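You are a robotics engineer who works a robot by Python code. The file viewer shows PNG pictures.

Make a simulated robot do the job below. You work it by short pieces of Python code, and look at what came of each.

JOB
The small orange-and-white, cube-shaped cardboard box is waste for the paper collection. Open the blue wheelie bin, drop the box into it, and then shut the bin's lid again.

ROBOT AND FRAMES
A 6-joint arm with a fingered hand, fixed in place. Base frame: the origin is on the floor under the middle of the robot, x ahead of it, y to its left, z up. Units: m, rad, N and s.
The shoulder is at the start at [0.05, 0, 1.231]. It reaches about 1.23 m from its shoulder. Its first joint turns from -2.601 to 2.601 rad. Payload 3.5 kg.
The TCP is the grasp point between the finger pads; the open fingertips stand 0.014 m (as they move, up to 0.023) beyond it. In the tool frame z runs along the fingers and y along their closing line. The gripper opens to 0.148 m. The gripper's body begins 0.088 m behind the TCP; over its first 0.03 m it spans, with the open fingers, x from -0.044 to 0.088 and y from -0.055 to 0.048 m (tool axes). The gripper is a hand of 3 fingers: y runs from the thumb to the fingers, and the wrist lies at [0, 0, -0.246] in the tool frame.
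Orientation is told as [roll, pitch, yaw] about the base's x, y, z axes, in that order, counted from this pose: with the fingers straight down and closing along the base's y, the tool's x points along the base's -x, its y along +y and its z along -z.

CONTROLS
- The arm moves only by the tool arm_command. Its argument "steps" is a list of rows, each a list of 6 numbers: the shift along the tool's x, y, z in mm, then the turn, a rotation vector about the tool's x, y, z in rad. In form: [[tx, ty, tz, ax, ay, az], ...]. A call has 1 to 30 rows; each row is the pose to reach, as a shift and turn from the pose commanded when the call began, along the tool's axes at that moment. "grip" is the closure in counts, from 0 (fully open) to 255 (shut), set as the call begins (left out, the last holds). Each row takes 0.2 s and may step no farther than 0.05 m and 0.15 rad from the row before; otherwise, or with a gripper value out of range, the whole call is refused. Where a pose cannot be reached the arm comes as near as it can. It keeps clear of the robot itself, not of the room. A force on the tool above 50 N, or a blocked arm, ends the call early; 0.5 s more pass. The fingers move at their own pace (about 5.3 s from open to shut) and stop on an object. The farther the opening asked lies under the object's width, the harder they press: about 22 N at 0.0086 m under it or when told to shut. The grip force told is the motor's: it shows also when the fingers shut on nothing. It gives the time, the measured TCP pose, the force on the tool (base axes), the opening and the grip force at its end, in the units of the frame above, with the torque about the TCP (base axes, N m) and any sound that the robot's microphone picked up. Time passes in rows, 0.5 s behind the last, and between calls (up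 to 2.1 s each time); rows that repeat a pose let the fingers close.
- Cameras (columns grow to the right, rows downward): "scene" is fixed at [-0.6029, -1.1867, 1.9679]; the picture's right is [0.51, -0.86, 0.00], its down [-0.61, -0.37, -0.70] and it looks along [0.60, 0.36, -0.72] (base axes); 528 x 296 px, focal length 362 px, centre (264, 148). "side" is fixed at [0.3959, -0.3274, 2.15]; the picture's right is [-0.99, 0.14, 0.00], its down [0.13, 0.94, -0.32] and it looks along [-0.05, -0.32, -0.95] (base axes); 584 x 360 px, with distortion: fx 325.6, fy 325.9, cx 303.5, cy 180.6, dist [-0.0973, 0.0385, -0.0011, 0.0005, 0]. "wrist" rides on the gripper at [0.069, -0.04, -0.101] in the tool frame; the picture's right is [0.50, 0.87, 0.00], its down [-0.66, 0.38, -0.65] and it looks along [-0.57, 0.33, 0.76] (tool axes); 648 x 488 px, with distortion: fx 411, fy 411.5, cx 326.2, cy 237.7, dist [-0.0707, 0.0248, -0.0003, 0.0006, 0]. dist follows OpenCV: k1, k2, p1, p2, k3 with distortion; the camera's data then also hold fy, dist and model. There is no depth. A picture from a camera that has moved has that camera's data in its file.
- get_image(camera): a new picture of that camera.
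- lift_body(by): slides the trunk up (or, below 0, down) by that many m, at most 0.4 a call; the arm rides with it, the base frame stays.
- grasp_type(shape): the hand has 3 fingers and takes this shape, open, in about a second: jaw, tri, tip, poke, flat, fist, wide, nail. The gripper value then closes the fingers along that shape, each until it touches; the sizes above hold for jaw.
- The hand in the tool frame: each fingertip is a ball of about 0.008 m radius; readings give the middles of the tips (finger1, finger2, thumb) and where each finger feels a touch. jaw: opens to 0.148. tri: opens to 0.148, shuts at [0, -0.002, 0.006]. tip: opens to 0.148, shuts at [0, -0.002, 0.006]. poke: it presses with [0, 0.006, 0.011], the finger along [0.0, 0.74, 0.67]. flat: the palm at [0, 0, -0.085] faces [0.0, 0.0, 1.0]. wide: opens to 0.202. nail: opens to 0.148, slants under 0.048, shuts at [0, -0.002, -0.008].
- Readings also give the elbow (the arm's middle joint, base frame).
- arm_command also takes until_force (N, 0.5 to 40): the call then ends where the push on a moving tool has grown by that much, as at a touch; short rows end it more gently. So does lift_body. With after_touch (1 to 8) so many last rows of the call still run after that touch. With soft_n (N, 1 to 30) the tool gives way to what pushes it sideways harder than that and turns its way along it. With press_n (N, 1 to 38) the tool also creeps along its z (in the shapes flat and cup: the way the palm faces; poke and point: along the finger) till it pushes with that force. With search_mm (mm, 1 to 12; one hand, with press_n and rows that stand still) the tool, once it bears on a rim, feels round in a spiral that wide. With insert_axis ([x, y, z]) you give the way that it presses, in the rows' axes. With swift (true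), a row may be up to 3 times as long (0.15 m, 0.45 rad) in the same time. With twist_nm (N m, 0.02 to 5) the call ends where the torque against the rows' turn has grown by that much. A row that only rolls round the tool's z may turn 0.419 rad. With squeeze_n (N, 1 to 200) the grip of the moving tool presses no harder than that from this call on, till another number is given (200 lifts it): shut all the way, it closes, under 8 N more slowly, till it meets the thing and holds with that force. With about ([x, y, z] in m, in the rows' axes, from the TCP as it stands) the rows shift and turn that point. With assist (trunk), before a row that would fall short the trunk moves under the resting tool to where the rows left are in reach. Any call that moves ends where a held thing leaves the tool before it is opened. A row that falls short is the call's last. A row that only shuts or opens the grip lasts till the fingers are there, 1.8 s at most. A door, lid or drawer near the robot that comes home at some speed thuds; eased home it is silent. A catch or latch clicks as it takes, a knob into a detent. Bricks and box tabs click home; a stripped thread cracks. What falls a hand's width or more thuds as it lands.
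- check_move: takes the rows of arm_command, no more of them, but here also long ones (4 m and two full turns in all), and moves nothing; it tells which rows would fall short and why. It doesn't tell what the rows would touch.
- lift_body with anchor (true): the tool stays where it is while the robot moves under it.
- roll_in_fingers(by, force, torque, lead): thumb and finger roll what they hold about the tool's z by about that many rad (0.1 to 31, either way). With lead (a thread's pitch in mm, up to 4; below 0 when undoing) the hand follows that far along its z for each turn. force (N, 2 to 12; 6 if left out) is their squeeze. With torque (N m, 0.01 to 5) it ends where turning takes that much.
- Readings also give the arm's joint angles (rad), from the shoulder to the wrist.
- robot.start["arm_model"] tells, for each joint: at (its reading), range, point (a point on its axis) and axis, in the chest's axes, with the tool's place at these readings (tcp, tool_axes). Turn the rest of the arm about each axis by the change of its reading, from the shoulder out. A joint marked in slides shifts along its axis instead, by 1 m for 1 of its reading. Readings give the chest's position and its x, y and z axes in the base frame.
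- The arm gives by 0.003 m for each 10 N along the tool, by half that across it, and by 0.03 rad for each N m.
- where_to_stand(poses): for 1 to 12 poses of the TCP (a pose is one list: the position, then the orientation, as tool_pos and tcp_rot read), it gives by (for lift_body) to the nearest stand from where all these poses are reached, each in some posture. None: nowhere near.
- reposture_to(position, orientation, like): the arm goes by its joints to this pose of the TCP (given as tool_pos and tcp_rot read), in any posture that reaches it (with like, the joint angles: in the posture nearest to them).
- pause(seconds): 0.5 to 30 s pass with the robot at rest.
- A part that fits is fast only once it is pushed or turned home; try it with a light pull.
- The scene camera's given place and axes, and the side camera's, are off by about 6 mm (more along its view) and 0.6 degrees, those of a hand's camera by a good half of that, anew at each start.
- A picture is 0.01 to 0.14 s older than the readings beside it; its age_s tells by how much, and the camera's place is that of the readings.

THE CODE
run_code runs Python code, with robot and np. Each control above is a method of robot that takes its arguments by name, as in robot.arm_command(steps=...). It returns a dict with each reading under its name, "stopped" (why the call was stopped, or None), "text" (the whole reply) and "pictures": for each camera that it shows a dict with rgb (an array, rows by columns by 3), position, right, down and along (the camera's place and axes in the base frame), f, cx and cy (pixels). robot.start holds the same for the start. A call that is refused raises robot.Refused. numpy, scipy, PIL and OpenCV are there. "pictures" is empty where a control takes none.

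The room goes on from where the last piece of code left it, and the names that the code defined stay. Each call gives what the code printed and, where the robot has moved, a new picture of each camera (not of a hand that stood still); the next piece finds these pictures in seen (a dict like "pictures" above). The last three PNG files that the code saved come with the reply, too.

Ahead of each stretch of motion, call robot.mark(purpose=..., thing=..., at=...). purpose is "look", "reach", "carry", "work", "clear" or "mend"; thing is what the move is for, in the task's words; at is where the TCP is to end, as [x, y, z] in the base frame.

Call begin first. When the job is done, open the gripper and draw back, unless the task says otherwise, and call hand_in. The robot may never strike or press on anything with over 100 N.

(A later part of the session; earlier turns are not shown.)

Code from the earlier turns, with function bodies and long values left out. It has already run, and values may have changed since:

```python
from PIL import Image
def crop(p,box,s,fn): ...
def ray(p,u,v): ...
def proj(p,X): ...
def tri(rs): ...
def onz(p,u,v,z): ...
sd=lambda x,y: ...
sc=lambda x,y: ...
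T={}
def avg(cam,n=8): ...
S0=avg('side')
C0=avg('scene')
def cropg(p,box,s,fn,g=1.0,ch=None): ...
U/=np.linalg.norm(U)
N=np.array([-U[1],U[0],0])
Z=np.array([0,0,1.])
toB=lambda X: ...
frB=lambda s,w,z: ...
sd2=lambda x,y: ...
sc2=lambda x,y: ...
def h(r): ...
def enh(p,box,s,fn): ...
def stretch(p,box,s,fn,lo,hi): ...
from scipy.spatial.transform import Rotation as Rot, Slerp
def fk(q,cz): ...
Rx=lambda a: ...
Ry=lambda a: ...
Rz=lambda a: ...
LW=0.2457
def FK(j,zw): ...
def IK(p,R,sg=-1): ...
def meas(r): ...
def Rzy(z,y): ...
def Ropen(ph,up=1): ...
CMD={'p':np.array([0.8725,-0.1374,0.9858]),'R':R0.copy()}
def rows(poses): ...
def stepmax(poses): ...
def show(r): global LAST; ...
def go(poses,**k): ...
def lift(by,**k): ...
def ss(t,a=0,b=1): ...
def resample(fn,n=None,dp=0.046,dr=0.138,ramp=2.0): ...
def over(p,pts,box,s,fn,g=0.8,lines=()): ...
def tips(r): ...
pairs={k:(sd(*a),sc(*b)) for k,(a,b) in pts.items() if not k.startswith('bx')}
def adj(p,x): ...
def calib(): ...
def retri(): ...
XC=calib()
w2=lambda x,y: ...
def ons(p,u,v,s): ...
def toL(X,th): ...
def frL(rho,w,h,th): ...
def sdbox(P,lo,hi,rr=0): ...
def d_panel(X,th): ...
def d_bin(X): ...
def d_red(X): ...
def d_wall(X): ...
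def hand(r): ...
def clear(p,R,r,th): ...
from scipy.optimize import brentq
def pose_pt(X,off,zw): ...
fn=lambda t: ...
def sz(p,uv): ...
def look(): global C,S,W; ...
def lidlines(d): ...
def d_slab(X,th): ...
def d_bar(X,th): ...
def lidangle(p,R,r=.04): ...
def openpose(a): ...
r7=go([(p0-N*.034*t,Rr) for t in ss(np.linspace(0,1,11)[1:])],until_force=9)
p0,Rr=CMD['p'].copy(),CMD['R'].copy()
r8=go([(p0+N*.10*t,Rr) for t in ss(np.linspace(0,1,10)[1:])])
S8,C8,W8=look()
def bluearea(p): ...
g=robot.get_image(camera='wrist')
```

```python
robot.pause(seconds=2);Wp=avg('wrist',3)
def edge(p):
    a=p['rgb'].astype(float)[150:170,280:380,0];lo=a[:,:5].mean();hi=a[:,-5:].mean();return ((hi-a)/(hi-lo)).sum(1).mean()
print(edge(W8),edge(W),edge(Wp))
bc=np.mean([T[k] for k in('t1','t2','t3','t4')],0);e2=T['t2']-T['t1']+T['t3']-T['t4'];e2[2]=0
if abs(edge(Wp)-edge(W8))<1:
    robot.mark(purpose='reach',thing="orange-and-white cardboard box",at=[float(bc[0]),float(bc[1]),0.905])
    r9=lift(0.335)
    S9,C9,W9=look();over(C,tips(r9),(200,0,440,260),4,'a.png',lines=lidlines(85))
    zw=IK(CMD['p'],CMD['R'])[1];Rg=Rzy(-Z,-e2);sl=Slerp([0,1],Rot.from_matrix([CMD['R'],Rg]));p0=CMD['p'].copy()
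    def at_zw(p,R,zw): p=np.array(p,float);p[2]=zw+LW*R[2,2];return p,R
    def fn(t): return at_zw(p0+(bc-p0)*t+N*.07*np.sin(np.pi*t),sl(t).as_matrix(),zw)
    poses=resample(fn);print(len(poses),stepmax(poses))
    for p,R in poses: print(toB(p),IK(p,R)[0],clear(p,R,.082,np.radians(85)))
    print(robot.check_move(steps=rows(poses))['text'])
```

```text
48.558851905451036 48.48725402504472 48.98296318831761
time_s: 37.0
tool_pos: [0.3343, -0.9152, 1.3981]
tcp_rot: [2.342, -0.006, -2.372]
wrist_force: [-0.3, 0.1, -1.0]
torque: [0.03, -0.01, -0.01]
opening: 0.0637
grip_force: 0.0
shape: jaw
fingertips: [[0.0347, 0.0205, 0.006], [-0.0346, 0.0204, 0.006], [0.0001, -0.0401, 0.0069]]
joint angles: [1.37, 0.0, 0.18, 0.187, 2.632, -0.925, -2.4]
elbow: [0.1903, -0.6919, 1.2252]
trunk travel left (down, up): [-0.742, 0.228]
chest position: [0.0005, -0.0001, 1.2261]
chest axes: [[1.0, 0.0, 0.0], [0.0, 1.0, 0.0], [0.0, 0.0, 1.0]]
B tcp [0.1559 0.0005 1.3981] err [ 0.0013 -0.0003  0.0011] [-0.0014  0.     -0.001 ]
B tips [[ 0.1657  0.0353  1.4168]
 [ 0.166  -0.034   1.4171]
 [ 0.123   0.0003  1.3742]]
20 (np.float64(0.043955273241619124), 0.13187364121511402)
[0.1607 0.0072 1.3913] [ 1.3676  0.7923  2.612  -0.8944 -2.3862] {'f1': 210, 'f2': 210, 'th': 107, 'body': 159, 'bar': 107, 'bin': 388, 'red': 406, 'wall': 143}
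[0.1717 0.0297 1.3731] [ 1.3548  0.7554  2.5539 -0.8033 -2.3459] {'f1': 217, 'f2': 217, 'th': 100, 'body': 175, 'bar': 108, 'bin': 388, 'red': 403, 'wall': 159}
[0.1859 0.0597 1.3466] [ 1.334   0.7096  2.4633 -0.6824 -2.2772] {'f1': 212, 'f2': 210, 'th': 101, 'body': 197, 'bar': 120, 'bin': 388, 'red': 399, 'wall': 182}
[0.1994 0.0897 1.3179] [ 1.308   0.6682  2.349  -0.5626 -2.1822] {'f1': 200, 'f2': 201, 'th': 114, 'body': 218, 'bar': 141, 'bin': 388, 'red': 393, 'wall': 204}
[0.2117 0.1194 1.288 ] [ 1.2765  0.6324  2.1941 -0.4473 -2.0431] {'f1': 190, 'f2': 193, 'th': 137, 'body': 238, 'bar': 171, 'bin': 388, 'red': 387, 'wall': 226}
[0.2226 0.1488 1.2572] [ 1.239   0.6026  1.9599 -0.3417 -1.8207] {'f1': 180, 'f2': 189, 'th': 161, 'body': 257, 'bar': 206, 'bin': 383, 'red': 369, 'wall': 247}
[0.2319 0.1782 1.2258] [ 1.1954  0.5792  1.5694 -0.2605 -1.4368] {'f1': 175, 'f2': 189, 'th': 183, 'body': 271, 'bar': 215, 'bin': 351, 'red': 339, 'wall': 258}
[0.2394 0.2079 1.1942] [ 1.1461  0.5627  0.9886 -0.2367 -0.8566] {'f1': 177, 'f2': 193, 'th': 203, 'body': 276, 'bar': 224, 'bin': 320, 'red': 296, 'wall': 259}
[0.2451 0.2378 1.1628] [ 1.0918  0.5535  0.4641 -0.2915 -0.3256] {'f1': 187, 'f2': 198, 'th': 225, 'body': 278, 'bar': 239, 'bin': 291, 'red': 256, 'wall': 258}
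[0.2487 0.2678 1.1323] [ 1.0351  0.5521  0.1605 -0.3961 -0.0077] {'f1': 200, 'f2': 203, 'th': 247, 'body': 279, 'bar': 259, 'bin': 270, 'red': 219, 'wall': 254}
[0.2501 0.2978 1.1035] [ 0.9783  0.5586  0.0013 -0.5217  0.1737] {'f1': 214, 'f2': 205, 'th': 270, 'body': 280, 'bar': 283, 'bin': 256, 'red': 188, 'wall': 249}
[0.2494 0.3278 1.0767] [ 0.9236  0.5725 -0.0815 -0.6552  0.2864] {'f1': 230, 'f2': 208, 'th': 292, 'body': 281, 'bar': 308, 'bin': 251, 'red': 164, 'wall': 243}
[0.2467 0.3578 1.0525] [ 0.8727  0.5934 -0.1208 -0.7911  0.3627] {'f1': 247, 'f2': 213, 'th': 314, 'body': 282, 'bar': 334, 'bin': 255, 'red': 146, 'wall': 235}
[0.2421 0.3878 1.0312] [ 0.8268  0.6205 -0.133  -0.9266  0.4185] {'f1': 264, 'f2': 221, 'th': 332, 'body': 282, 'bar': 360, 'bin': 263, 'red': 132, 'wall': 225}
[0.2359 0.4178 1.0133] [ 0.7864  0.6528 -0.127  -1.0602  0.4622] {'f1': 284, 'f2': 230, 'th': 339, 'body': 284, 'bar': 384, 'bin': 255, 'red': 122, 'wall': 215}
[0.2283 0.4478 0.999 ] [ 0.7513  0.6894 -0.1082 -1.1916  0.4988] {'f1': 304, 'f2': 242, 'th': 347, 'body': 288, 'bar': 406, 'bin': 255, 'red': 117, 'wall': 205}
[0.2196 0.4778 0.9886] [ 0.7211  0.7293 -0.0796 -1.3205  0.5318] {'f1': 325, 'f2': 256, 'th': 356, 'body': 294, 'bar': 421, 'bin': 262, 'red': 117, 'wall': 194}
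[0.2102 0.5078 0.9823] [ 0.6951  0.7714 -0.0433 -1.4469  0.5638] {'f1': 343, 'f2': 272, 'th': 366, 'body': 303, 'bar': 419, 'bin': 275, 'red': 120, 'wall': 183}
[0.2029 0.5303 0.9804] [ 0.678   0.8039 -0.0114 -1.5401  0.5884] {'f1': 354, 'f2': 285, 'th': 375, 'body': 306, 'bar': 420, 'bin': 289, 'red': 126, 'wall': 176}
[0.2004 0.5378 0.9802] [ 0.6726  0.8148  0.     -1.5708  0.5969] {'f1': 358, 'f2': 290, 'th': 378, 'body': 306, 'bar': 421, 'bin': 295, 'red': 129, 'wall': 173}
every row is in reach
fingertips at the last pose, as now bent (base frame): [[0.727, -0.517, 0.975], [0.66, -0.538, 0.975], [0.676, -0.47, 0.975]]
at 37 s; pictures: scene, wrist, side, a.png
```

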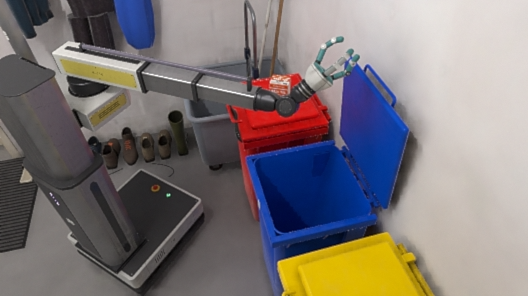

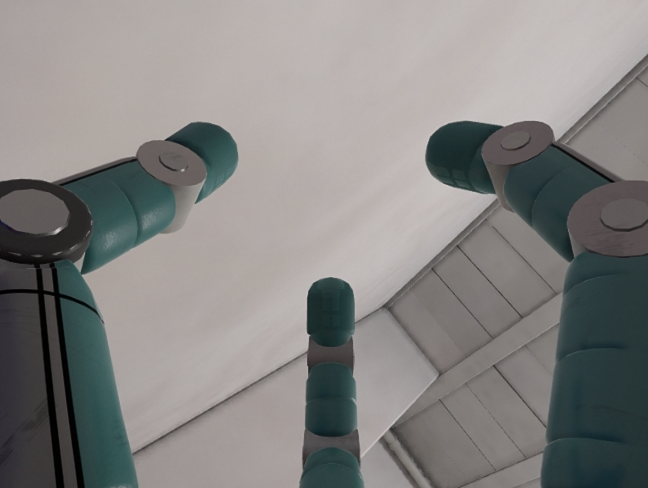

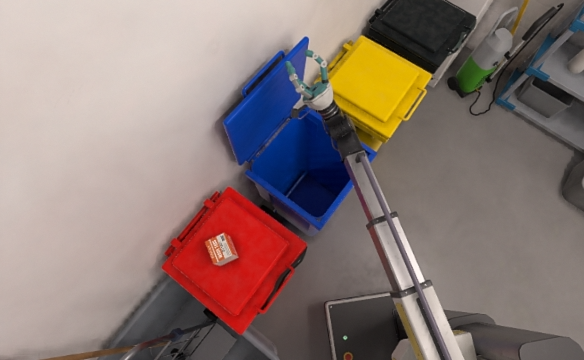

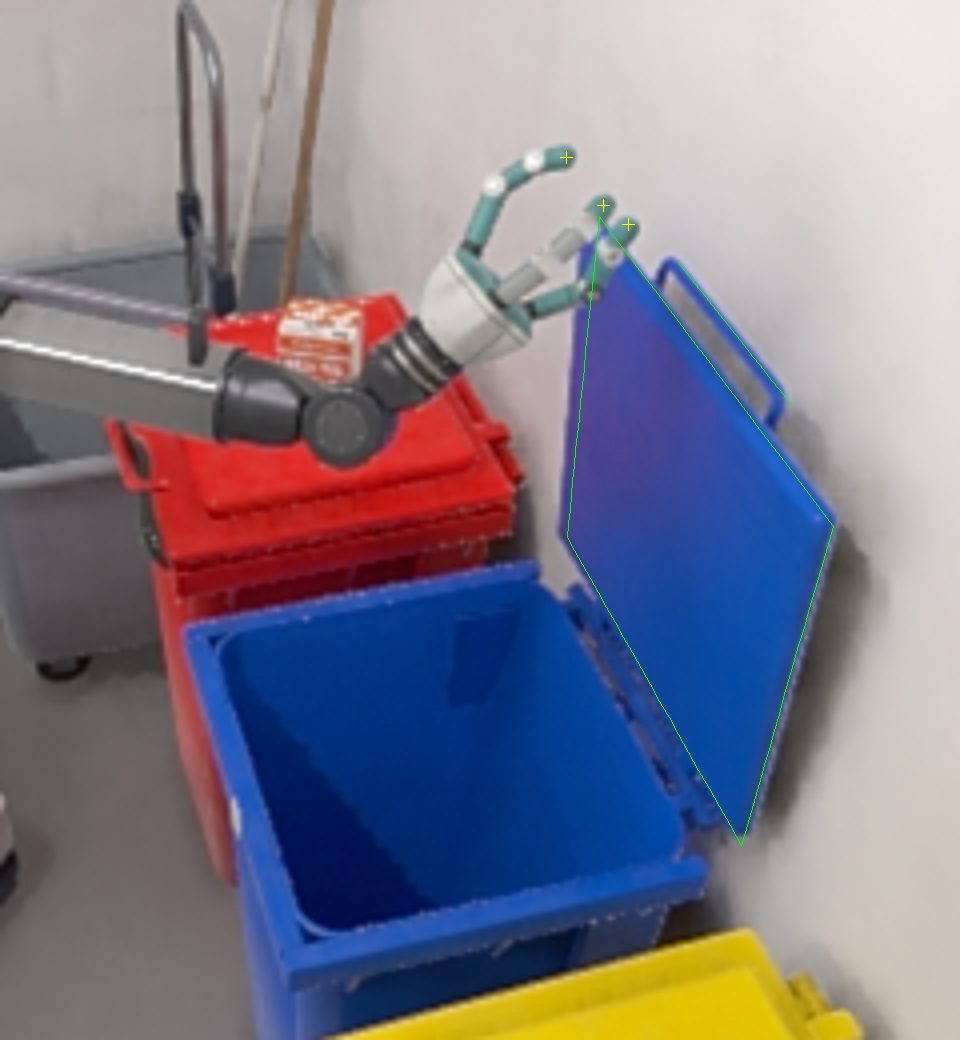

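```python
SH=-0.001
def d_wall(X): return toB(X)[...,0]+.035
j0,zw=IK(CMD['p'],CMD['R']);j1,_=IK(*at_zw(bc,Rg,zw))
def fn(t):
    j=j0+(j1-j0)*t;j[1]-=.17*np.sin(np.pi*t);j[3]+=.5*np.sin(np.pi*t);return FK(j,zw)
poses=resample(fn);print(len(poses),stepmax(poses))
cl=[clear(p,R,.082,np.radians(85)) for p,R in poses];print({k:min(c[k] for c in cl) for k in cl[0]});print(toB(np.array([p for p,R in poses])))
c=robot.check_move(steps=rows(poses))['text'];print(c)
if 'every row' in c and min(min(c.values()) for c in cl)>70:
    r10=go(poses,grip=25)
    S10,C10,W10=look()
    BL=[(T[a],T[b]) for a,b in (('t1','t2'),('t2','t3'),('t3','t4'),('t4','t1'),('t1','b1'),('t2','b2'))]
    over(W,tips(r10),(0,0,648,488),2,'c.png',lines=BL);over(C,tips(r10),(220,0,420,150),6,'a.png',lines=lidlines(85)+BL)
```

```text
24 (np.float64(0.045609736391332686), 0.13677140239472188)
{'f1': 177, 'f2': 85, 'th': 59, 'body': 150, 'bar': 79, 'bin': 294, 'red': 123, 'wall': 120}
[[0.1549 0.0103 1.3934]
 [0.1497 0.0421 1.3818]
 [0.145  0.0841 1.3648]
 [0.1429 0.1258 1.3464]
 [0.1433 0.167  1.3268]
 [0.1458 0.2076 1.3061]
 [0.1501 0.2476 1.2848]
 [0.1556 0.2872 1.2627]
 [0.1615 0.3262 1.2399]
 [0.1673 0.3646 1.216 ]
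 [0.1724 0.4021 1.1905]
 [0.1767 0.4366 1.1637]
 [0.1803 0.466  1.1371]
 [0.1835 0.4901 1.1109]
 [0.1866 0.5091 1.0858]
 [0.1895 0.5234 1.0624]
 [0.1923 0.5334 1.0412]
 [0.1948 0.5396 1.0227]
 [0.197  0.5427 1.0074]
 [0.1987 0.5434 0.9954]
 [0.1999 0.5424 0.9869]
 [0.2005 0.5403 0.9819]
 [0.2005 0.5385 0.9803]
 [0.2004 0.5378 0.9802]]
every row is in reach
fingertips at the last pose, as now bent (base frame): [[0.727, -0.517, 0.975], [0.66, -0.538, 0.975], [0.676, -0.47, 0.975]]
at 37 s; pictures: scene, wrist, side
```

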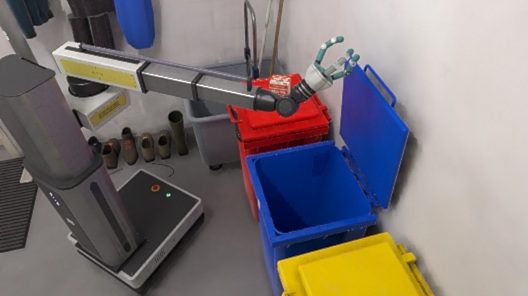

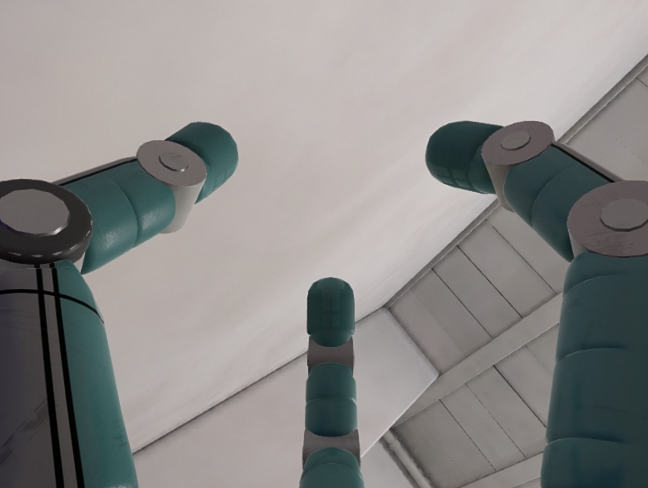

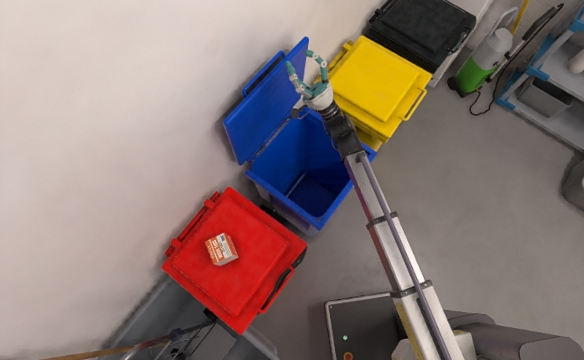

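```python
def fn(t):
    j=j0+(j1-j0)*t;j[1]-=.21*np.sin(np.pi*t);j[3]+=.5*np.sin(np.pi*t);return FK(j,zw)
poses=resample(fn);print(len(poses),stepmax(poses))
cl=[clear(p,R,.082,np.radians(85)) for p,R in poses];print({k:min(c[k] for c in cl) for k in cl[0]})
c=robot.check_move(steps=rows(poses))['text'];print(c)
if 'every row' in c and min(min(c.values()) for c in cl)>60:
    r10=go(poses,grip=25)
    S10,C10,W10=look()
    BL=[(T[a],T[b]) for a,b in (('t1','t2'),('t2','t3'),('t3','t4'),('t4','t1'),('t1','b1'),('t2','b2'))]
    over(W,tips(r10),(0,0,648,488),2,'c.png',lines=BL);over(C,tips(r10),(220,0,420,150),6,'a.png',lines=lidlines(85)+BL)
```

```text
25 (np.float64(0.04412139925875136), 0.13232647535608638)
{'f1': 195, 'f2': 115, 'th': 73, 'body': 151, 'bar': 87, 'bin': 294, 'red': 123, 'wall': 122}
every row is in reach
fingertips at the last pose, as now bent (base frame): [[0.727, -0.517, 0.975], [0.66, -0.538, 0.975], [0.676, -0.47, 0.975]]
time_s: 42.5
tool_pos: [0.6872, -0.5076, 0.9817]
tcp_rot: [0.004, -0.003, -2.843]
wrist_force: [0.2, 0.1, 0.2]
torque: [-0.07, -0.02, -0.01]
opening: 0.1321
grip_force: 0.0
shape: jaw
fingertips: [[0.064, 0.0377, 0.0059], [-0.0639, 0.0365, 0.0061], [-0.0004, -0.0742, 0.0052]]
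joint angles: [0.67, 0.0, 0.185, 0.19, -0.003, -1.571, 0.602]
elbow: [0.6117, -0.4428, 1.2275]
joints allow a turn about the tool's z of: [2.269, -3.491]
trunk travel left (down, up): [-0.742, 0.228]
chest position: [0.0006, -0.0, 1.2262]
chest axes: [[1.0, 0.0, -0.0001], [0.0, 1.0, -0.0001], [0.0001, 0.0001, 1.0]]
B tcp [0.2006 0.5378 0.9817] err [-0.0001  0.      0.0015] [-0.0047  0.0017 -0.0027]
B tips [[0.1377 0.5774 0.9758]
 [0.1974 0.4642 0.9759]
 [0.2667 0.5714 0.9762]]
at 42 s; pictures: scene, wrist, side, c.png, a.png
```

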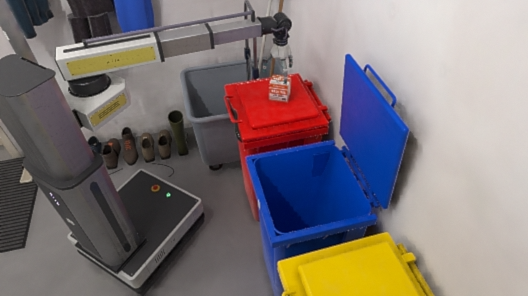

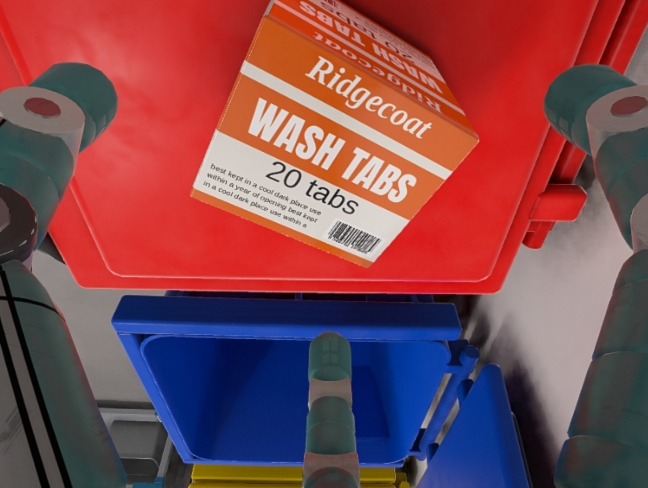

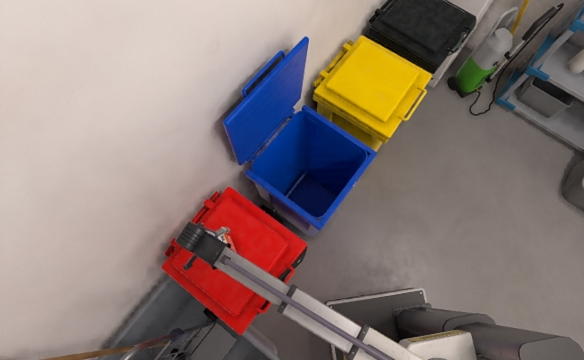

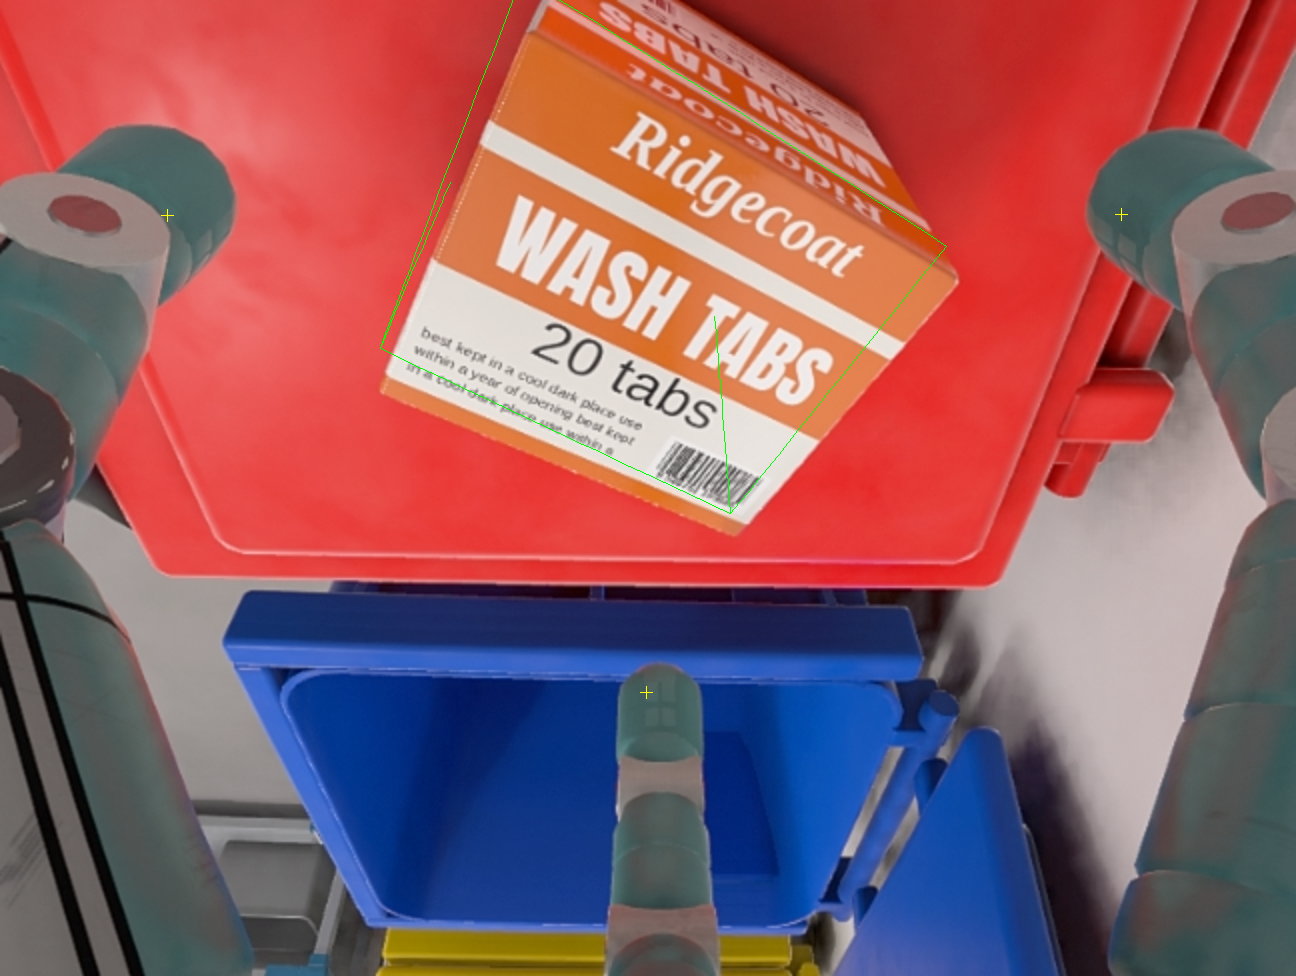

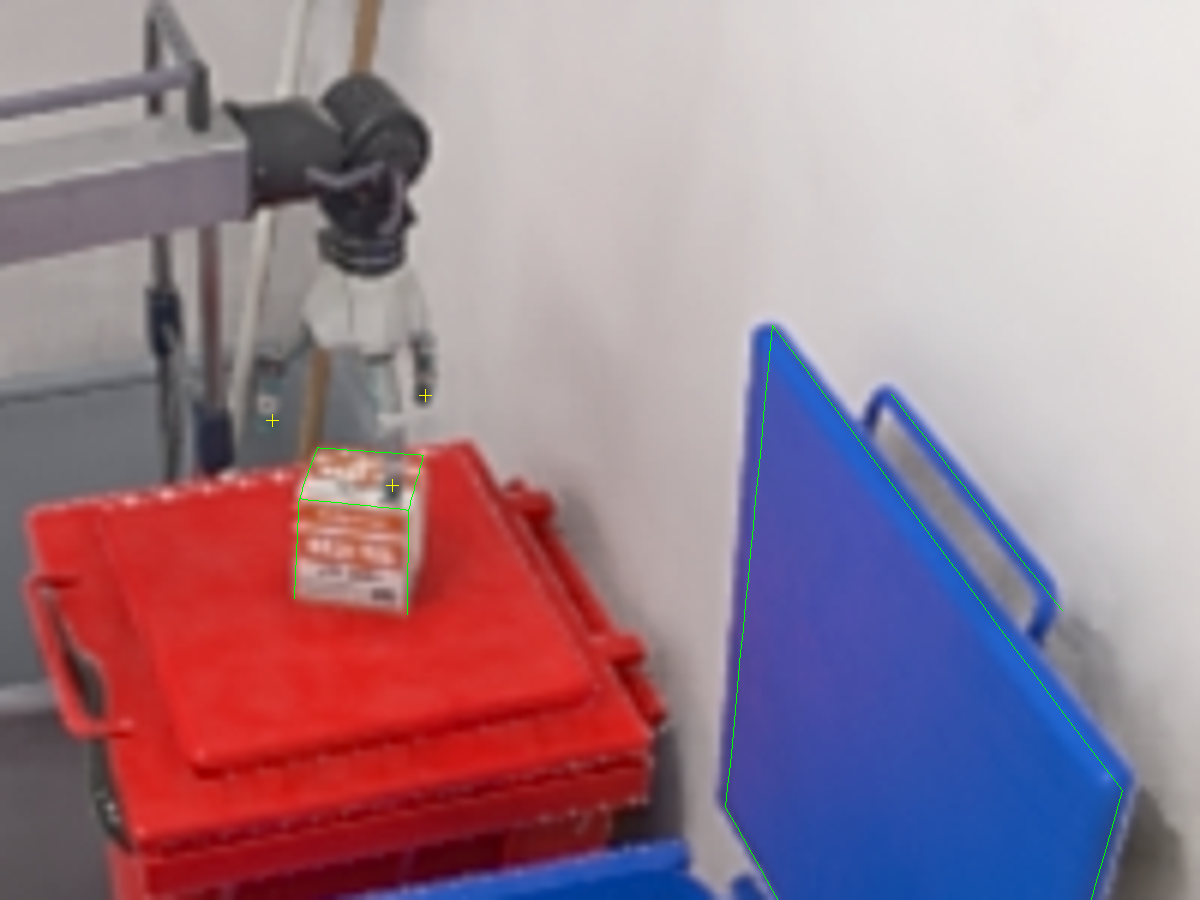

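```python
p,R=meas(r10)
cs=[]
for k,uv in (('t1',(738,536)),('t2',(380,392)),('t3',(532,28)),('t4',(958,278))):
    X,e=tri([ray(W10,*w2(*uv))]*4+[ray(adj(S0,XC[:6]),*pairs[k][0]),ray(adj(C0,XC[6:]),*pairs[k][1])]);cs.append(R.T@(X-p));print(k,X,cs[-1],e)
off=np.mean(cs,0);print(off)
if np.abs(off[:2]).max()<.007:
    r11=lift(-0.072,until_force=8)
    if not r11['stopped']:
        r12=go([(CMD['p'],CMD['R'])]*3,grip=255,squeeze_n=12)
```

```text
t1 [ 0.6623 -0.5649  0.9409] [-0.0406  0.0473  0.0411] 0.0032039113140814464
t2 [ 0.6335 -0.4816  0.939 ] [-0.0435 -0.0409  0.0427] 0.0048113659045642505
t3 [ 0.7076 -0.4569  0.9331] [ 0.0346 -0.0427  0.0483] 0.004989642175765029
t4 [ 0.7357 -0.54    0.9405] [0.037  0.0451 0.0412] 0.0035746233402263656
[-0.0031  0.0022  0.0433]
time_s: 47.4
tool_pos: [0.688, -0.5066, 0.9091]
tcp_rot: [0.0, 0.001, -2.84]
wrist_force: [0.2, 0.2, 0.9]
torque: [0.0, 0.0, 0.02]
opening: 0.1321
grip_force: 0.1
shape: jaw
fingertips: [[0.064, 0.0377, 0.0059], [-0.0639, 0.0365, 0.0061], [-0.0004, -0.0742, 0.0052]]
joint angles: [0.672, 0.0, 0.185, 0.19, 0.0, -1.569, 0.597]
elbow: [0.6087, -0.4454, 1.1559]
trunk travel left (down, up): [-0.67, 0.3]
chest position: [0.0001, -0.0002, 1.1549]
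chest axes: [[1.0, 0.0, 0.0], [0.0, 1.0, 0.0], [0.0, 0.0, 1.0]]
B tcp [0.2007 0.539  0.9091] err [0.0007 0.001  0.0002] [ 0.0003 -0.001   0.0003]
B tips [[0.138  0.5789 0.9033]
 [0.1973 0.4655 0.9029]
 [0.267  0.5725 0.9039]]
time_s: 50.8
tool_pos: [0.6881, -0.5064, 0.9092]
tcp_rot: [0.0, 0.001, -2.84]
wrist_force: [-0.7, 0.5, 0.0]
mean force: [-0.6, 0.3, 0.08]
torque: [0.02, 0.03, -0.01]
opening: 0.0823
grip_force: 12.0
shape: jaw
fingertips: [[0.0393, 0.0217, 0.0058], [-0.0512, 0.0279, 0.0062], [-0.0001, -0.0468, 0.0058]]
touch: [[0.0341, 0.0215, 0.0065], [-0.0459, 0.0294, 0.0059], [0.0, -0.0407, 0.006]]
joint angles: [0.672, 0.0, 0.185, 0.19, 0.0, -1.569, 0.597]
elbow: [0.6087, -0.4454, 1.1559]
joints allow a turn about the tool's z of: [2.269, -3.491]
trunk travel left (down, up): [-0.67, 0.3]
chest position: [0.0001, -0.0002, 1.155]
chest axes: [[1.0, 0.0001, 0.0], [-0.0001, 1.0, 0.0], [0.0, 0.0, 1.0]]
B tcp [0.2008 0.5393 0.9092] err [0.0008 0.0012 0.0003] [ 0.0003 -0.001   0.0003]
B tips [[0.1636 0.5644 0.9034]
 [0.1993 0.481  0.9029]
 [0.2425 0.5605 0.9034]]
at 51 s; pictures: scene, wrist, side
```

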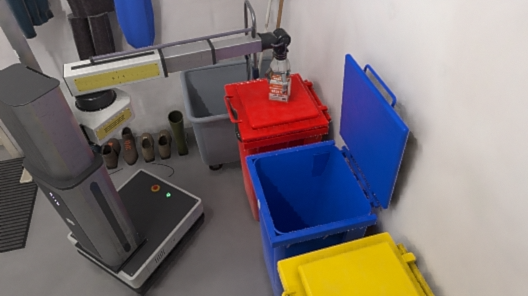

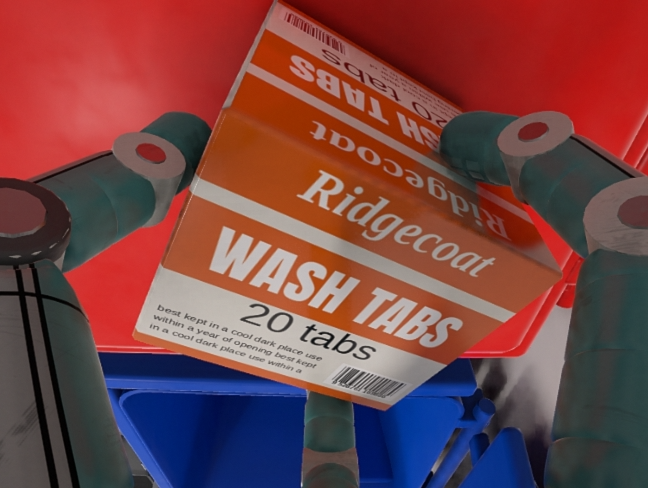

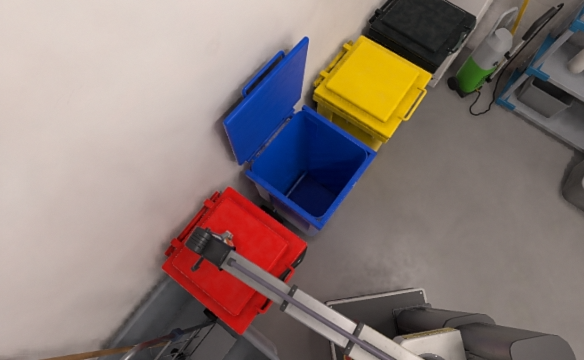

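```python
robot.mark(purpose='carry',thing="orange-and-white cardboard box into the blue wheelie bin",at=list(map(float,frB(.24,.02,.72))))
r13=lift(0.04)
print('wall foot',[toB(onz(W10,*w2(*uv),0)) for uv in ((230,808),(320,815))])
for k,uv in (('hinge end',(940,708)),('lid rear corner',(980,735)),('lid edge',(1025,970)),('panel',(1028,830)),('rim rear',(920,668))):
    o,d=ray(W10,*w2(*uv))
    print(k,[toB(o+d*(w-toB(o)[1])/(d@U)) for w in (.165,.215)])
```

```text
time_s: 51.9
tool_pos: [0.6886, -0.5087, 0.9499]
tcp_rot: [-0.002, 0.003, -2.84]
wrist_force: [-0.4, -0.1, -5.6]
torque: [0.06, -0.02, -0.01]
opening: 0.0795
grip_force: 12.2
shape: jaw
fingertips: [[0.0393, 0.0217, 0.0058], [-0.0505, 0.0279, 0.0055], [-0.0002, -0.0439, 0.0058]]
touch: [[0.034, 0.0202, 0.0061], [-0.046, 0.0278, 0.0062], [-0.0002, -0.038, 0.0056]]
joint angles: [0.672, 0.0, 0.185, 0.19, 0.002, -1.569, 0.597]
elbow: [0.61, -0.4441, 1.1961]
trunk travel left (down, up): [-0.71, 0.26]
chest position: [0.0007, -0.0005, 1.1967]
chest axes: [[1.0, -0.0001, -0.0004], [0.0001, 1.0, 0.0003], [0.0004, -0.0003, 1.0]]
B tcp [0.1988 0.538  0.9499] err [ 0.0013 -0.0011 -0.0007] [ 0.0028 -0.0023  0.0003]
B tips [[0.1616 0.5631 0.9442]
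 [0.1969 0.4804 0.9442]
 [0.238  0.5578 0.9442]]
wall foot [array([ 1.2843, -1.6105,  0.    ]), array([ 1.0338, -1.6293,  0.    ])]
hinge end [array([-0.0069,  0.165 ,  0.7803]), array([0.0163, 0.215 , 0.8134])]
lid rear corner [array([-0.0281,  0.165 ,  0.8001]), array([-0.0026,  0.215 ,  0.831 ])]
lid edge [array([-0.0116,  0.165 ,  0.9387]), array([0.0121, 0.215 , 0.9543])]
panel [array([-0.0386,  0.165 ,  0.8631]), array([-0.0119,  0.215 ,  0.8871])]
rim rear [array([-0.0011,  0.165 ,  0.7488]), array([0.0214, 0.215 , 0.7853])]
at 52 s; pictures: scene, wrist, side
```

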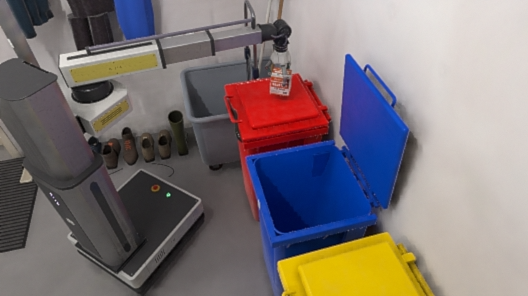

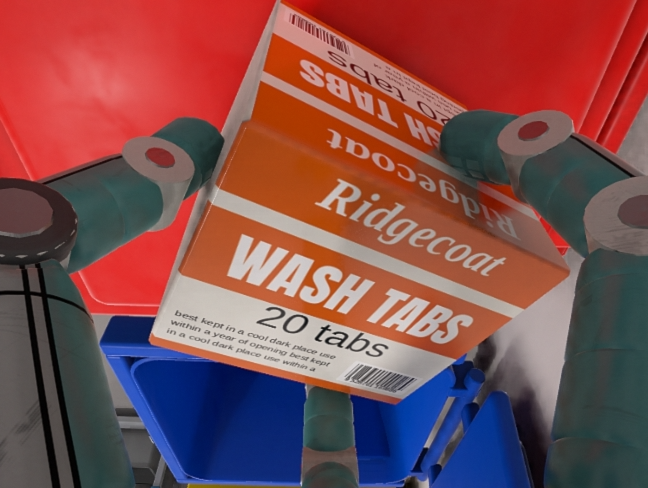

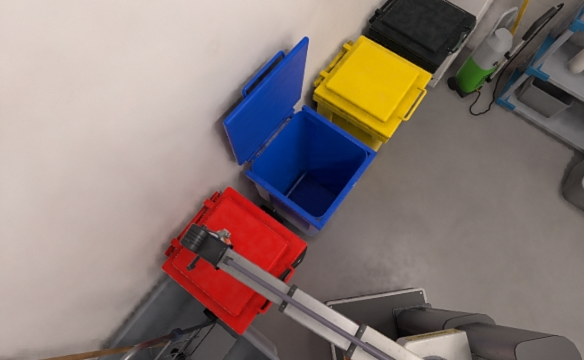

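```python
p0,Rr=CMD['p'].copy(),CMD['R'].copy();p1=frB(.24,.01,p0[2])
R1=Rzy(-Z,-N*np.cos(.1)+U*np.sin(.1));sl=Slerp([0,1],Rot.from_matrix([Rr,R1]))
poses=resample(lambda t:(p0+(p1-p0)*t,sl(t).as_matrix()),dp=.04,ramp=3);print(len(poses),stepmax(poses))
cl=[clear(p,R,.06,np.radians(85)) for p,R in poses];print({k:min(c[k] for c in cl) for k in cl[0]})
r14=go(poses,grip=255,squeeze_n=16)
def forkpose(d,rho,wt,ht,psi,r,zw,roll=0):
    th=np.radians(d);X=frL(rho,wt,ht,th);a=th-np.radians(roll);en=-N*np.sin(a)+Z*np.cos(a);ps=np.radians(psi);off=np.array([0,-r,.006])
    Rf=lambda ph:Rzy((-U*np.cos(ps)-N*np.sin(ps))*np.cos(ph)+Z*np.sin(ph),en)
    ph=brentq(lambda ph:(Rf(ph)@(off+[0,0,LW]))[2]+zw-X[2],-1.2,1.2);R=Rf(ph);return X-R@off,R
def rep(p,R,r,d):
    th=np.radians(d);print(round(d,1),round(np.degrees(np.arcsin(R[2,2]))),IK(p,R)[0][1:],toL(p+np.array([[.866*r,r/2,.006],[-.866*r,r/2,.006],[0,-r,.006]])@R.T,th)[:,1:].ravel().round(3),list(clear(p,R,r,th).values()))
for a in [(85,.21,.18,-.028,17,.04),(70,.22,.18,-.018,18,.04),(55,.25,.182,-.016,20,.04),(40,.30,.185,-.016,22,.04),(30,.34,.188,-.016,25,.065),(20,.38,.19,-.016,28,.065),(10,.40,.195,-.016,32,.065),(2.5,.41,.203,-.016,35,.065)]:
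    rep(*forkpose(*a,.98),a[-1],a[0])
```

```text
17 (np.float64(0.03780721248020282), 0.0409257750286795)
{'f1': 159, 'f2': 166, 'th': 214, 'body': 130, 'bar': 171, 'bin': 151, 'red': 99, 'wall': 171}
time_s: 55.8
tool_pos: [0.2839, -0.8506, 0.9497]
tcp_rot: [0.005, -0.004, -2.265]
wrist_force: [0.3, 0.0, -4.5]
torque: [0.06, 0.05, -0.03]
opening: 0.0787
grip_force: 16.4
shape: jaw
fingertips: [[0.0388, 0.0229, 0.0058], [-0.05, 0.0303, 0.0061], [0.0, -0.0422, 0.006]]
touch: [[0.0341, 0.0229, 0.0057], [-0.0444, 0.0298, 0.0057], [0.0002, -0.0356, 0.0059]]
joint angles: [1.302, 0.0, 0.218, 0.222, -0.002, -1.566, -0.607]
elbow: [0.2588, -0.7539, 1.1962]
joints allow a turn about the tool's z of: [3.491, -2.269]
trunk travel left (down, up): [-0.71, 0.26]
chest position: [0.0004, -0.0007, 1.1964]
chest axes: [[1.0, 0.0, -0.0001], [0.0, 1.0, 0.0006], [0.0001, -0.0006, 1.0]]
B tcp [0.2373 0.0096 0.9497] err [ 0.0016 -0.0022 -0.0009] [-0.0063 -0.0013  0.0023]
B tips [[ 0.2185  0.0505  0.9439]
 [ 0.202  -0.037   0.944 ]
 [ 0.2793  0.0053  0.9435]]
85 6 [ 0.9287 -1.6717 -1.2695  0.0916] [ 0.195  0.029  0.2    0.029  0.18  -0.028] [3, 5, 12, 59, 224, 125, 84, 7]
70 6 [ 0.8761 -1.6903 -1.2517  0.3685] [ 0.2    0.039  0.2    0.039  0.18  -0.018] [13, 13, 3, 59, 213, 123, 78, 46]
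55 8 [ 0.7981 -1.7117 -1.2167  0.6536] [ 0.206  0.04   0.2    0.04   0.182 -0.016] [16, 14, 0, 58, 184, 128, 74, 110]
40 6 [ 0.6983 -1.685  -1.1783  0.9343] [ 0.212  0.041  0.196  0.041  0.185 -0.016] [17, 13, 1, 52, 139, 136, 69, 199]
30 6 [ 0.6272 -1.6938 -1.1317  1.1272] [ 0.234  0.077  0.198  0.077  0.188 -0.016] [57, 41, 0, 53, 110, 151, 70, 244]
20 -2 [ 0.548  -1.5333 -1.0505  1.2427] [ 0.227  0.081  0.176  0.081  0.19  -0.016] [59, 44, 1, 43, 81, 112, 58, 313]
10 -16 [ 0.5049 -1.2239 -0.9487  1.2128] [ 0.212  0.08   0.149  0.08   0.195 -0.016] [49, 56, -6, 46, 61, 55, 38, 350]
2.5 -30 [ 0.5027 -0.8856 -0.9233  1.072 ] [ 0.198  0.069  0.132  0.069  0.203 -0.016] [32, 46, -9, 53, 48, 3, 26, 359]
at 56 s; pictures: scene, wrist, side
```

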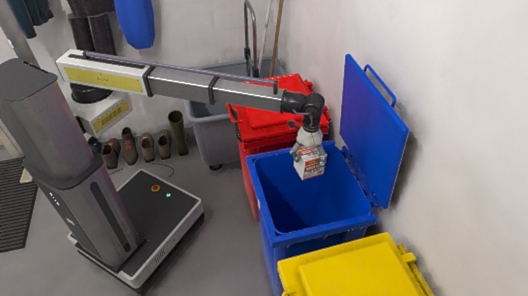

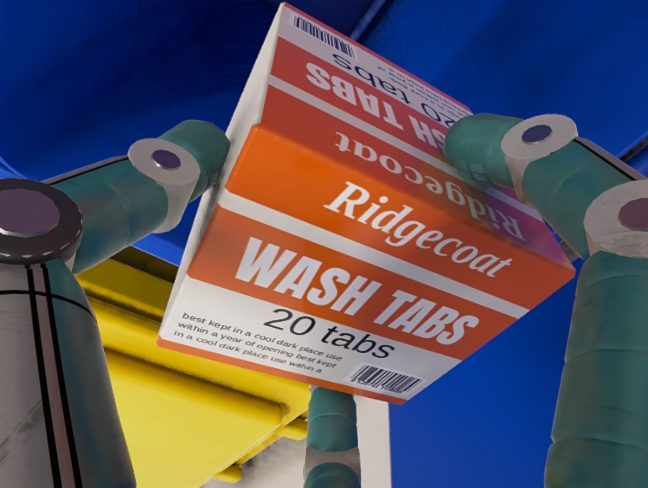

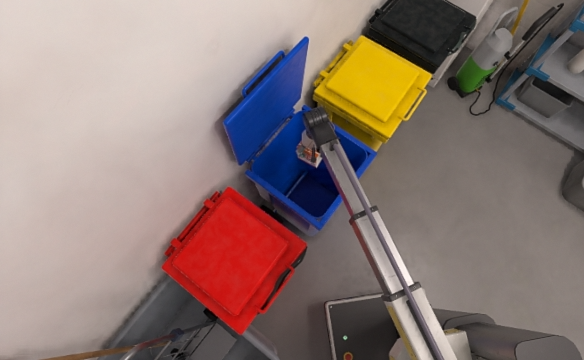

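```python
for zw_ in (.96,.975):
  for a in [(85,.215,.178,-.031,19,.042),(70,.22,.18,-.02,20,.042),(55,.25,.182,-.016,20,.042),(40,.30,.185,-.016,22,.042),(30,.34,.188,-.016,25,.042),(20,.38,.19,-.016,28,.042),(10,.41,.195,-.016,32,.042),(2.5,.418,.203,-.016,35,.042)]:
    rep(*forkpose(*a,zw_),a[-1],a[0])
zw=IK(CMD['p'],CMD['R'])[1]
print(clear(CMD['p']+Z*(.97-zw),CMD['R'],.07,np.radians(85)))
r15=lift(.97-zw)
r16=go([(CMD['p'],CMD['R'])],grip=55)
```

```text
85 11 [ 0.9196 -1.7724 -1.2331  0.0934] [ 0.193  0.028  0.205  0.028  0.178 -0.031] [0, 4, 16, 54, 225, 116, 70, 9]
70 11 [ 0.8683 -1.7719 -1.2182  0.3729] [ 0.201  0.038  0.206  0.038  0.18  -0.02 ] [12, 13, 5, 59, 218, 113, 70, 47]
55 12 [ 0.8008 -1.797  -1.221   0.6563] [ 0.208  0.042  0.206  0.042  0.182 -0.016] [17, 16, 0, 62, 190, 118, 70, 107]
40 11 [ 0.7001 -1.7744 -1.1839  0.9484] [ 0.215  0.042  0.202  0.042  0.185 -0.016] [19, 15, 0, 57, 144, 126, 64, 197]
30 6 [ 0.6183 -1.694  -1.1209  1.1285] [ 0.218  0.044  0.194  0.044  0.188 -0.016] [21, 14, 0, 49, 111, 131, 54, 268]
20 -2 [ 0.5418 -1.5244 -1.0448  1.2383] [ 0.214  0.047  0.18   0.047  0.19  -0.016] [23, 21, 1, 40, 80, 103, 39, 335]
10 -16 [ 0.4886 -1.2243 -0.9525  1.2141] [ 0.206  0.046  0.165  0.046  0.195 -0.016] [22, 22, 1, 51, 59, 48, 21, 382]
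2.5 -30 [ 0.4857 -0.895  -0.9328  1.0846] [ 0.2    0.039  0.157  0.039  0.203 -0.016] [16, 16, 1, 55, 51, 0, 15, 390]
85 8 [ 0.9188 -1.7119 -1.2322  0.0932] [ 0.195  0.028  0.203  0.028  0.178 -0.031] [1, 4, 16, 57, 222, 124, 85, 9]
70 8 [ 0.8674 -1.7117 -1.2165  0.3733] [ 0.203  0.039  0.203  0.039  0.18  -0.02 ] [13, 13, 4, 61, 214, 121, 77, 47]
55 9 [ 0.7998 -1.7364 -1.2185  0.6547] [ 0.208  0.043  0.202  0.043  0.182 -0.016] [18, 16, 0, 59, 186, 126, 74, 108]
40 7 [ 0.6995 -1.7122 -1.1806  0.939 ] [ 0.214  0.043  0.198  0.043  0.185 -0.016] [20, 15, 0, 54, 141, 134, 68, 197]
30 3 [ 0.6184 -1.6291 -1.117   1.1084] [ 0.216  0.045  0.19   0.045  0.188 -0.016] [22, 10, 0, 46, 108, 138, 59, 267]
20 -6 [ 0.5435 -1.4544 -1.0417  1.2044] [ 0.211  0.047  0.176  0.047  0.19  -0.016] [23, 23, 1, 38, 78, 105, 46, 334]
10 -20 [ 0.4934 -1.1419 -0.9563  1.1604] [ 0.203  0.045  0.161  0.045  0.195 -0.016] [22, 22, 0, 49, 56, 50, 27, 380]
2.5 -35 [ 0.4952 -0.799  -0.9545  1.0157] [ 0.197  0.037  0.154  0.037  0.203 -0.016] [13, 13, -1, 54, 48, 2, 19, 387]
{'f1': 203, 'f2': 193, 'th': 249, 'body': 165, 'bar': 308, 'bin': 86, 'red': 172, 'wall': 222}
time_s: 58.8
tool_pos: [0.2832, -0.8495, 0.7232]
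tcp_rot: [0.003, -0.002, -2.267]
wrist_force: [-0.3, 0.4, -4.5]
torque: [0.08, 0.03, 0.0]
opening: 0.0787
grip_force: 15.3
shape: jaw
fingertips: [[0.0388, 0.0229, 0.0058], [-0.05, 0.0303, 0.0061], [0.0, -0.0422, 0.006]]
touch: [[0.0337, 0.023, 0.0057], [-0.0453, 0.0302, 0.006], [-0.0001, -0.0357, 0.0058]]
joint angles: [1.302, 0.0, 0.218, 0.222, -0.002, -1.567, -0.606]
elbow: [0.2598, -0.7521, 0.9695]
trunk travel left (down, up): [-0.483, 0.487]
chest position: [-0.0009, -0.0007, 0.9702]
chest axes: [[1.0, 0.0, -0.0001], [0.0, 1.0, 0.0005], [0.0001, -0.0005, 1.0]]
B tcp [0.2386 0.0099 0.7232] err [ 0.0009 -0.0011 -0.0012] [-0.0035 -0.001   0.0003]
B tips [[ 0.2197  0.0508  0.7174]
 [ 0.2034 -0.0368  0.7173]
 [ 0.2806  0.0056  0.7171]]
time_s: 60.7
tool_pos: [0.2836, -0.849, 0.7221]
tcp_rot: [0.005, -0.004, -2.267]
wrist_force: [0.7, 0.3, -0.9]
mean force: [0.05, -0.23, -1.15]
torque: [0.05, 0.0, 0.02]
opening: 0.1219
grip_force: 0.1
shape: jaw
fingertips: [[0.0567, 0.0325, 0.0055], [-0.0632, 0.036, 0.0064], [0.0003, -0.0662, 0.0054]]
joint angles: [1.302, 0.0, 0.216, 0.222, -0.002, -1.566, -0.606]
elbow: [0.2582, -0.7528, 0.9678]
joints allow a turn about the tool's z of: [3.491, -2.269]
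trunk travel left (down, up): [-0.483, 0.487]
chest position: [-0.0012, 0.0, 0.9677]
chest axes: [[1.0, 0.0, 0.0], [0.0, 1.0, 0.0001], [0.0, -0.0001, 1.0]]
heard: thud
B tcp [0.2387 0.0105 0.7221] err [ 0.0013 -0.0006 -0.0023] [-0.0063 -0.0013  0.0003]
B tips [[ 0.212   0.0702  0.7165]
 [ 0.1965 -0.0488  0.7161]
 [ 0.3045  0.0042  0.7164]]
at 61 s; pictures: scene, wrist, side
```

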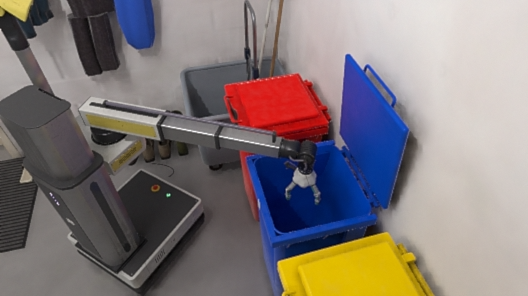

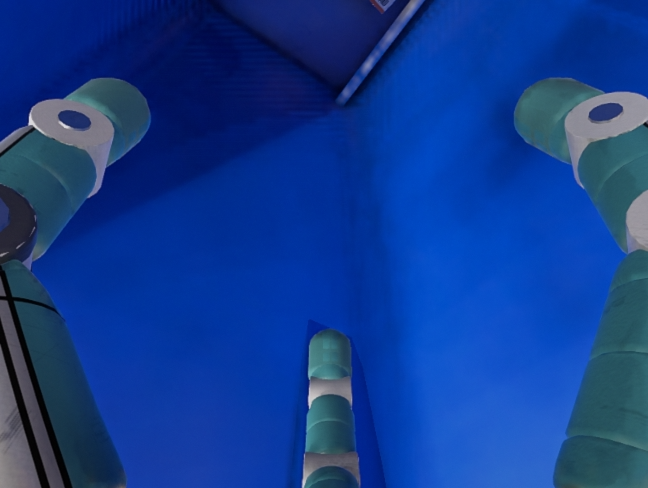

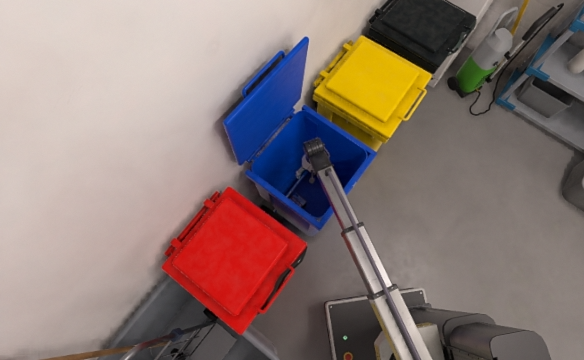

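```python
S16,C16,W16=look()
def slablines(d):
    th=np.radians(d);o=[]
    for h in (-.005,.013):
        c=[frL(r,w,h,th) for r,w in ((.026,-.213),(.446,-.213),(.446,.217),(.026,.217))];o+=[(c[i],c[i-1]) for i in range(4)]
    return o+[(frL(.462,-.1,.028,th),frL(.462,.105,.028,th))]
over(C,[],(320,45,430,220),7,'a.png',lines=slablines(85));over(S,[],(210,25,350,225),6,'b.png',g=.6,lines=slablines(85))
zw=IK(CMD['p'],CMD['R'])[1];print(zw)
for psi in (5,10,15,20):
  for ht in (-.028,-.031): print(psi,ht,end=' ');rep(*forkpose(85,.215,.198-.063*np.sin(np.radians(psi)),ht,psi,.042,zw),.042,85)
pF,RF=forkpose(85,.215,.228,-.036,12,.042,zw)
p0,Rr=CMD['p'].copy(),CMD['R'].copy();sl=Slerp([0,1],Rot.from_matrix([Rr,RF]))
def bez(P,t):
    P=[np.array(x) for x in P]
    while len(P)>1: P=[a+(b-a)*t for a,b in zip(P,P[1:])]
    return P[0]
fn=lambda t:at_zw(bez([p0,frB(.238,.02,0),frB(.17,.31,0),pF],t),sl(1-(1-t)**1.8).as_matrix(),zw)
poses=resample(fn,dp=.03,dr=.12,ramp=3);print(len(poses),stepmax(poses))
for i,(p,R) in enumerate(poses): print(toB(p),IK(p,R)[0][1:],list(clear(p,R,.072 if i<10 else .042,np.radians(85)).values()))
```

```text
0.9701257878177043
5 -0.028 85 9 [ 0.9834 -1.7294 -1.4918  0.0854] [ 0.193  0.035  0.204  0.035  0.193 -0.028] [11, 11, 13, 60, 222, 130, 76, -2]
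5 -0.031 85 9 [ 0.9804 -1.7284 -1.4918  0.0855] [ 0.193  0.032  0.204  0.032  0.193 -0.031] [8, 8, 16, 61, 222, 130, 76, 1]
10 -0.028 85 9 [ 0.9614 -1.7291 -1.4009  0.0873] [ 0.193  0.034  0.204  0.034  0.187 -0.028] [10, 10, 13, 58, 222, 127, 80, 1]
10 -0.031 85 9 [ 0.9584 -1.7281 -1.401   0.0873] [ 0.193  0.031  0.204  0.031  0.187 -0.031] [7, 7, 15, 59, 222, 127, 80, 4]
15 -0.028 85 9 [ 0.9394 -1.7304 -1.3079  0.0901] [ 0.194  0.033  0.203  0.033  0.182 -0.028] [6, 9, 12, 56, 223, 124, 80, 4]
15 -0.031 85 9 [ 0.9364 -1.7293 -1.3079  0.0902] [ 0.194  0.03   0.203  0.03   0.182 -0.031] [3, 6, 16, 57, 222, 124, 80, 7]
20 -0.028 85 9 [ 0.9177 -1.7333 -1.2127  0.0943] [ 0.194  0.031  0.203  0.031  0.176 -0.028] [2, 6, 13, 55, 223, 121, 80, 7]
20 -0.031 85 9 [ 0.9147 -1.7323 -1.2126  0.0943] [ 0.194  0.028  0.203  0.028  0.176 -0.031] [0, 3, 16, 56, 223, 121, 80, 10]
23 (np.float64(0.02878837043117931), 0.11515873816280109)
[0.24   0.0102 0.7245] [ 0.8766 -0.0149 -1.5586 -0.603 ] [203, 192, 249, 166, 309, 85, 171, 222]
[0.2397 0.0113 0.7251] [ 0.8674 -0.0601 -1.523  -0.5892] [204, 192, 250, 168, 310, 80, 165, 222]
[0.239  0.0143 0.7281] [ 0.8523 -0.1381 -1.4668 -0.5606] [205, 190, 250, 172, 312, 67, 156, 221]
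[0.2376 0.0201 0.7345] [ 0.8347 -0.237  -1.4059 -0.5176] [204, 185, 250, 175, 315, 52, 145, 220]
[0.2354 0.0284 0.7441] [ 0.8183 -0.3422 -1.3538 -0.4656] [202, 180, 249, 178, 317, 35, 133, 219]
[0.2324 0.0389 0.7567] [ 0.8036 -0.454  -1.3121 -0.4062] [198, 174, 247, 180, 322, 18, 123, 216]
[0.2284 0.0519 0.7721] [ 0.7911 -0.5718 -1.2822 -0.3411] [192, 169, 244, 178, 330, 8, 115, 213]
[0.2234 0.0672 0.7901] [ 0.7813 -0.6943 -1.2651 -0.2731] [184, 163, 239, 174, 340, 11, 97, 209]
[0.217  0.0848 0.8104] [ 0.7747 -0.8195 -1.2607 -0.2055] [174, 156, 233, 168, 352, 16, 78, 204]
[0.2098 0.1033 0.8313] [ 0.7719 -0.9371 -1.2674 -0.1454] [162, 148, 225, 161, 365, 11, 60, 197]
[0.2017 0.1218 0.8518] [ 0.7723 -1.0442 -1.2816 -0.0951] [159, 149, 217, 153, 366, 22, 45, 200]
[0.1927 0.1404 0.8718] [ 0.7757 -1.1427 -1.3004 -0.0535] [148, 139, 208, 145, 349, 40, 35, 192]
[0.1827 0.159  0.8914] [ 0.7818 -1.234  -1.3218 -0.0198] [136, 128, 198, 139, 335, 57, 30, 183]
[0.1714 0.1773 0.9105] [ 0.7906 -1.3192 -1.3441  0.0071] [123, 116, 186, 135, 321, 74, 31, 171]
[0.1585 0.1952 0.929 ] [ 0.8019 -1.3989 -1.3659  0.0281] [108, 102, 172, 133, 306, 91, 36, 157]
[0.1436 0.2123 0.9467] [ 0.8161 -1.4737 -1.3862  0.0441] [93, 87, 155, 132, 293, 108, 34, 142]
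[0.1263 0.2281 0.9635] [ 0.8333 -1.5434 -1.4035  0.0559] [77, 74, 137, 132, 283, 126, 36, 124]
[0.1059 0.2413 0.9789] [ 0.8539 -1.6068 -1.4166  0.0645] [59, 58, 116, 131, 273, 143, 42, 103]
[0.082  0.2503 0.992 ] [ 0.878  -1.6609 -1.4236  0.071 ] [40, 43, 92, 129, 264, 151, 49, 79]
[0.0551 0.2528 1.0016] [ 0.9049 -1.7008 -1.4231  0.0759] [23, 31, 66, 122, 255, 155, 55, 52]
[0.0319 0.2492 1.0062] [ 0.9279 -1.72   -1.4169  0.0792] [16, 25, 43, 111, 248, 153, 58, 28]
[0.0183 0.2447 1.0074] [ 0.9412 -1.7249 -1.4112  0.0807] [14, 23, 28, 104, 245, 150, 60, 15]
[0.0139 0.2429 1.0075] [ 0.9456 -1.7254 -1.4091  0.0811] [14, 23, 24, 101, 244, 149, 61, 10]
at 61 s; pictures: a.png, b.png
```

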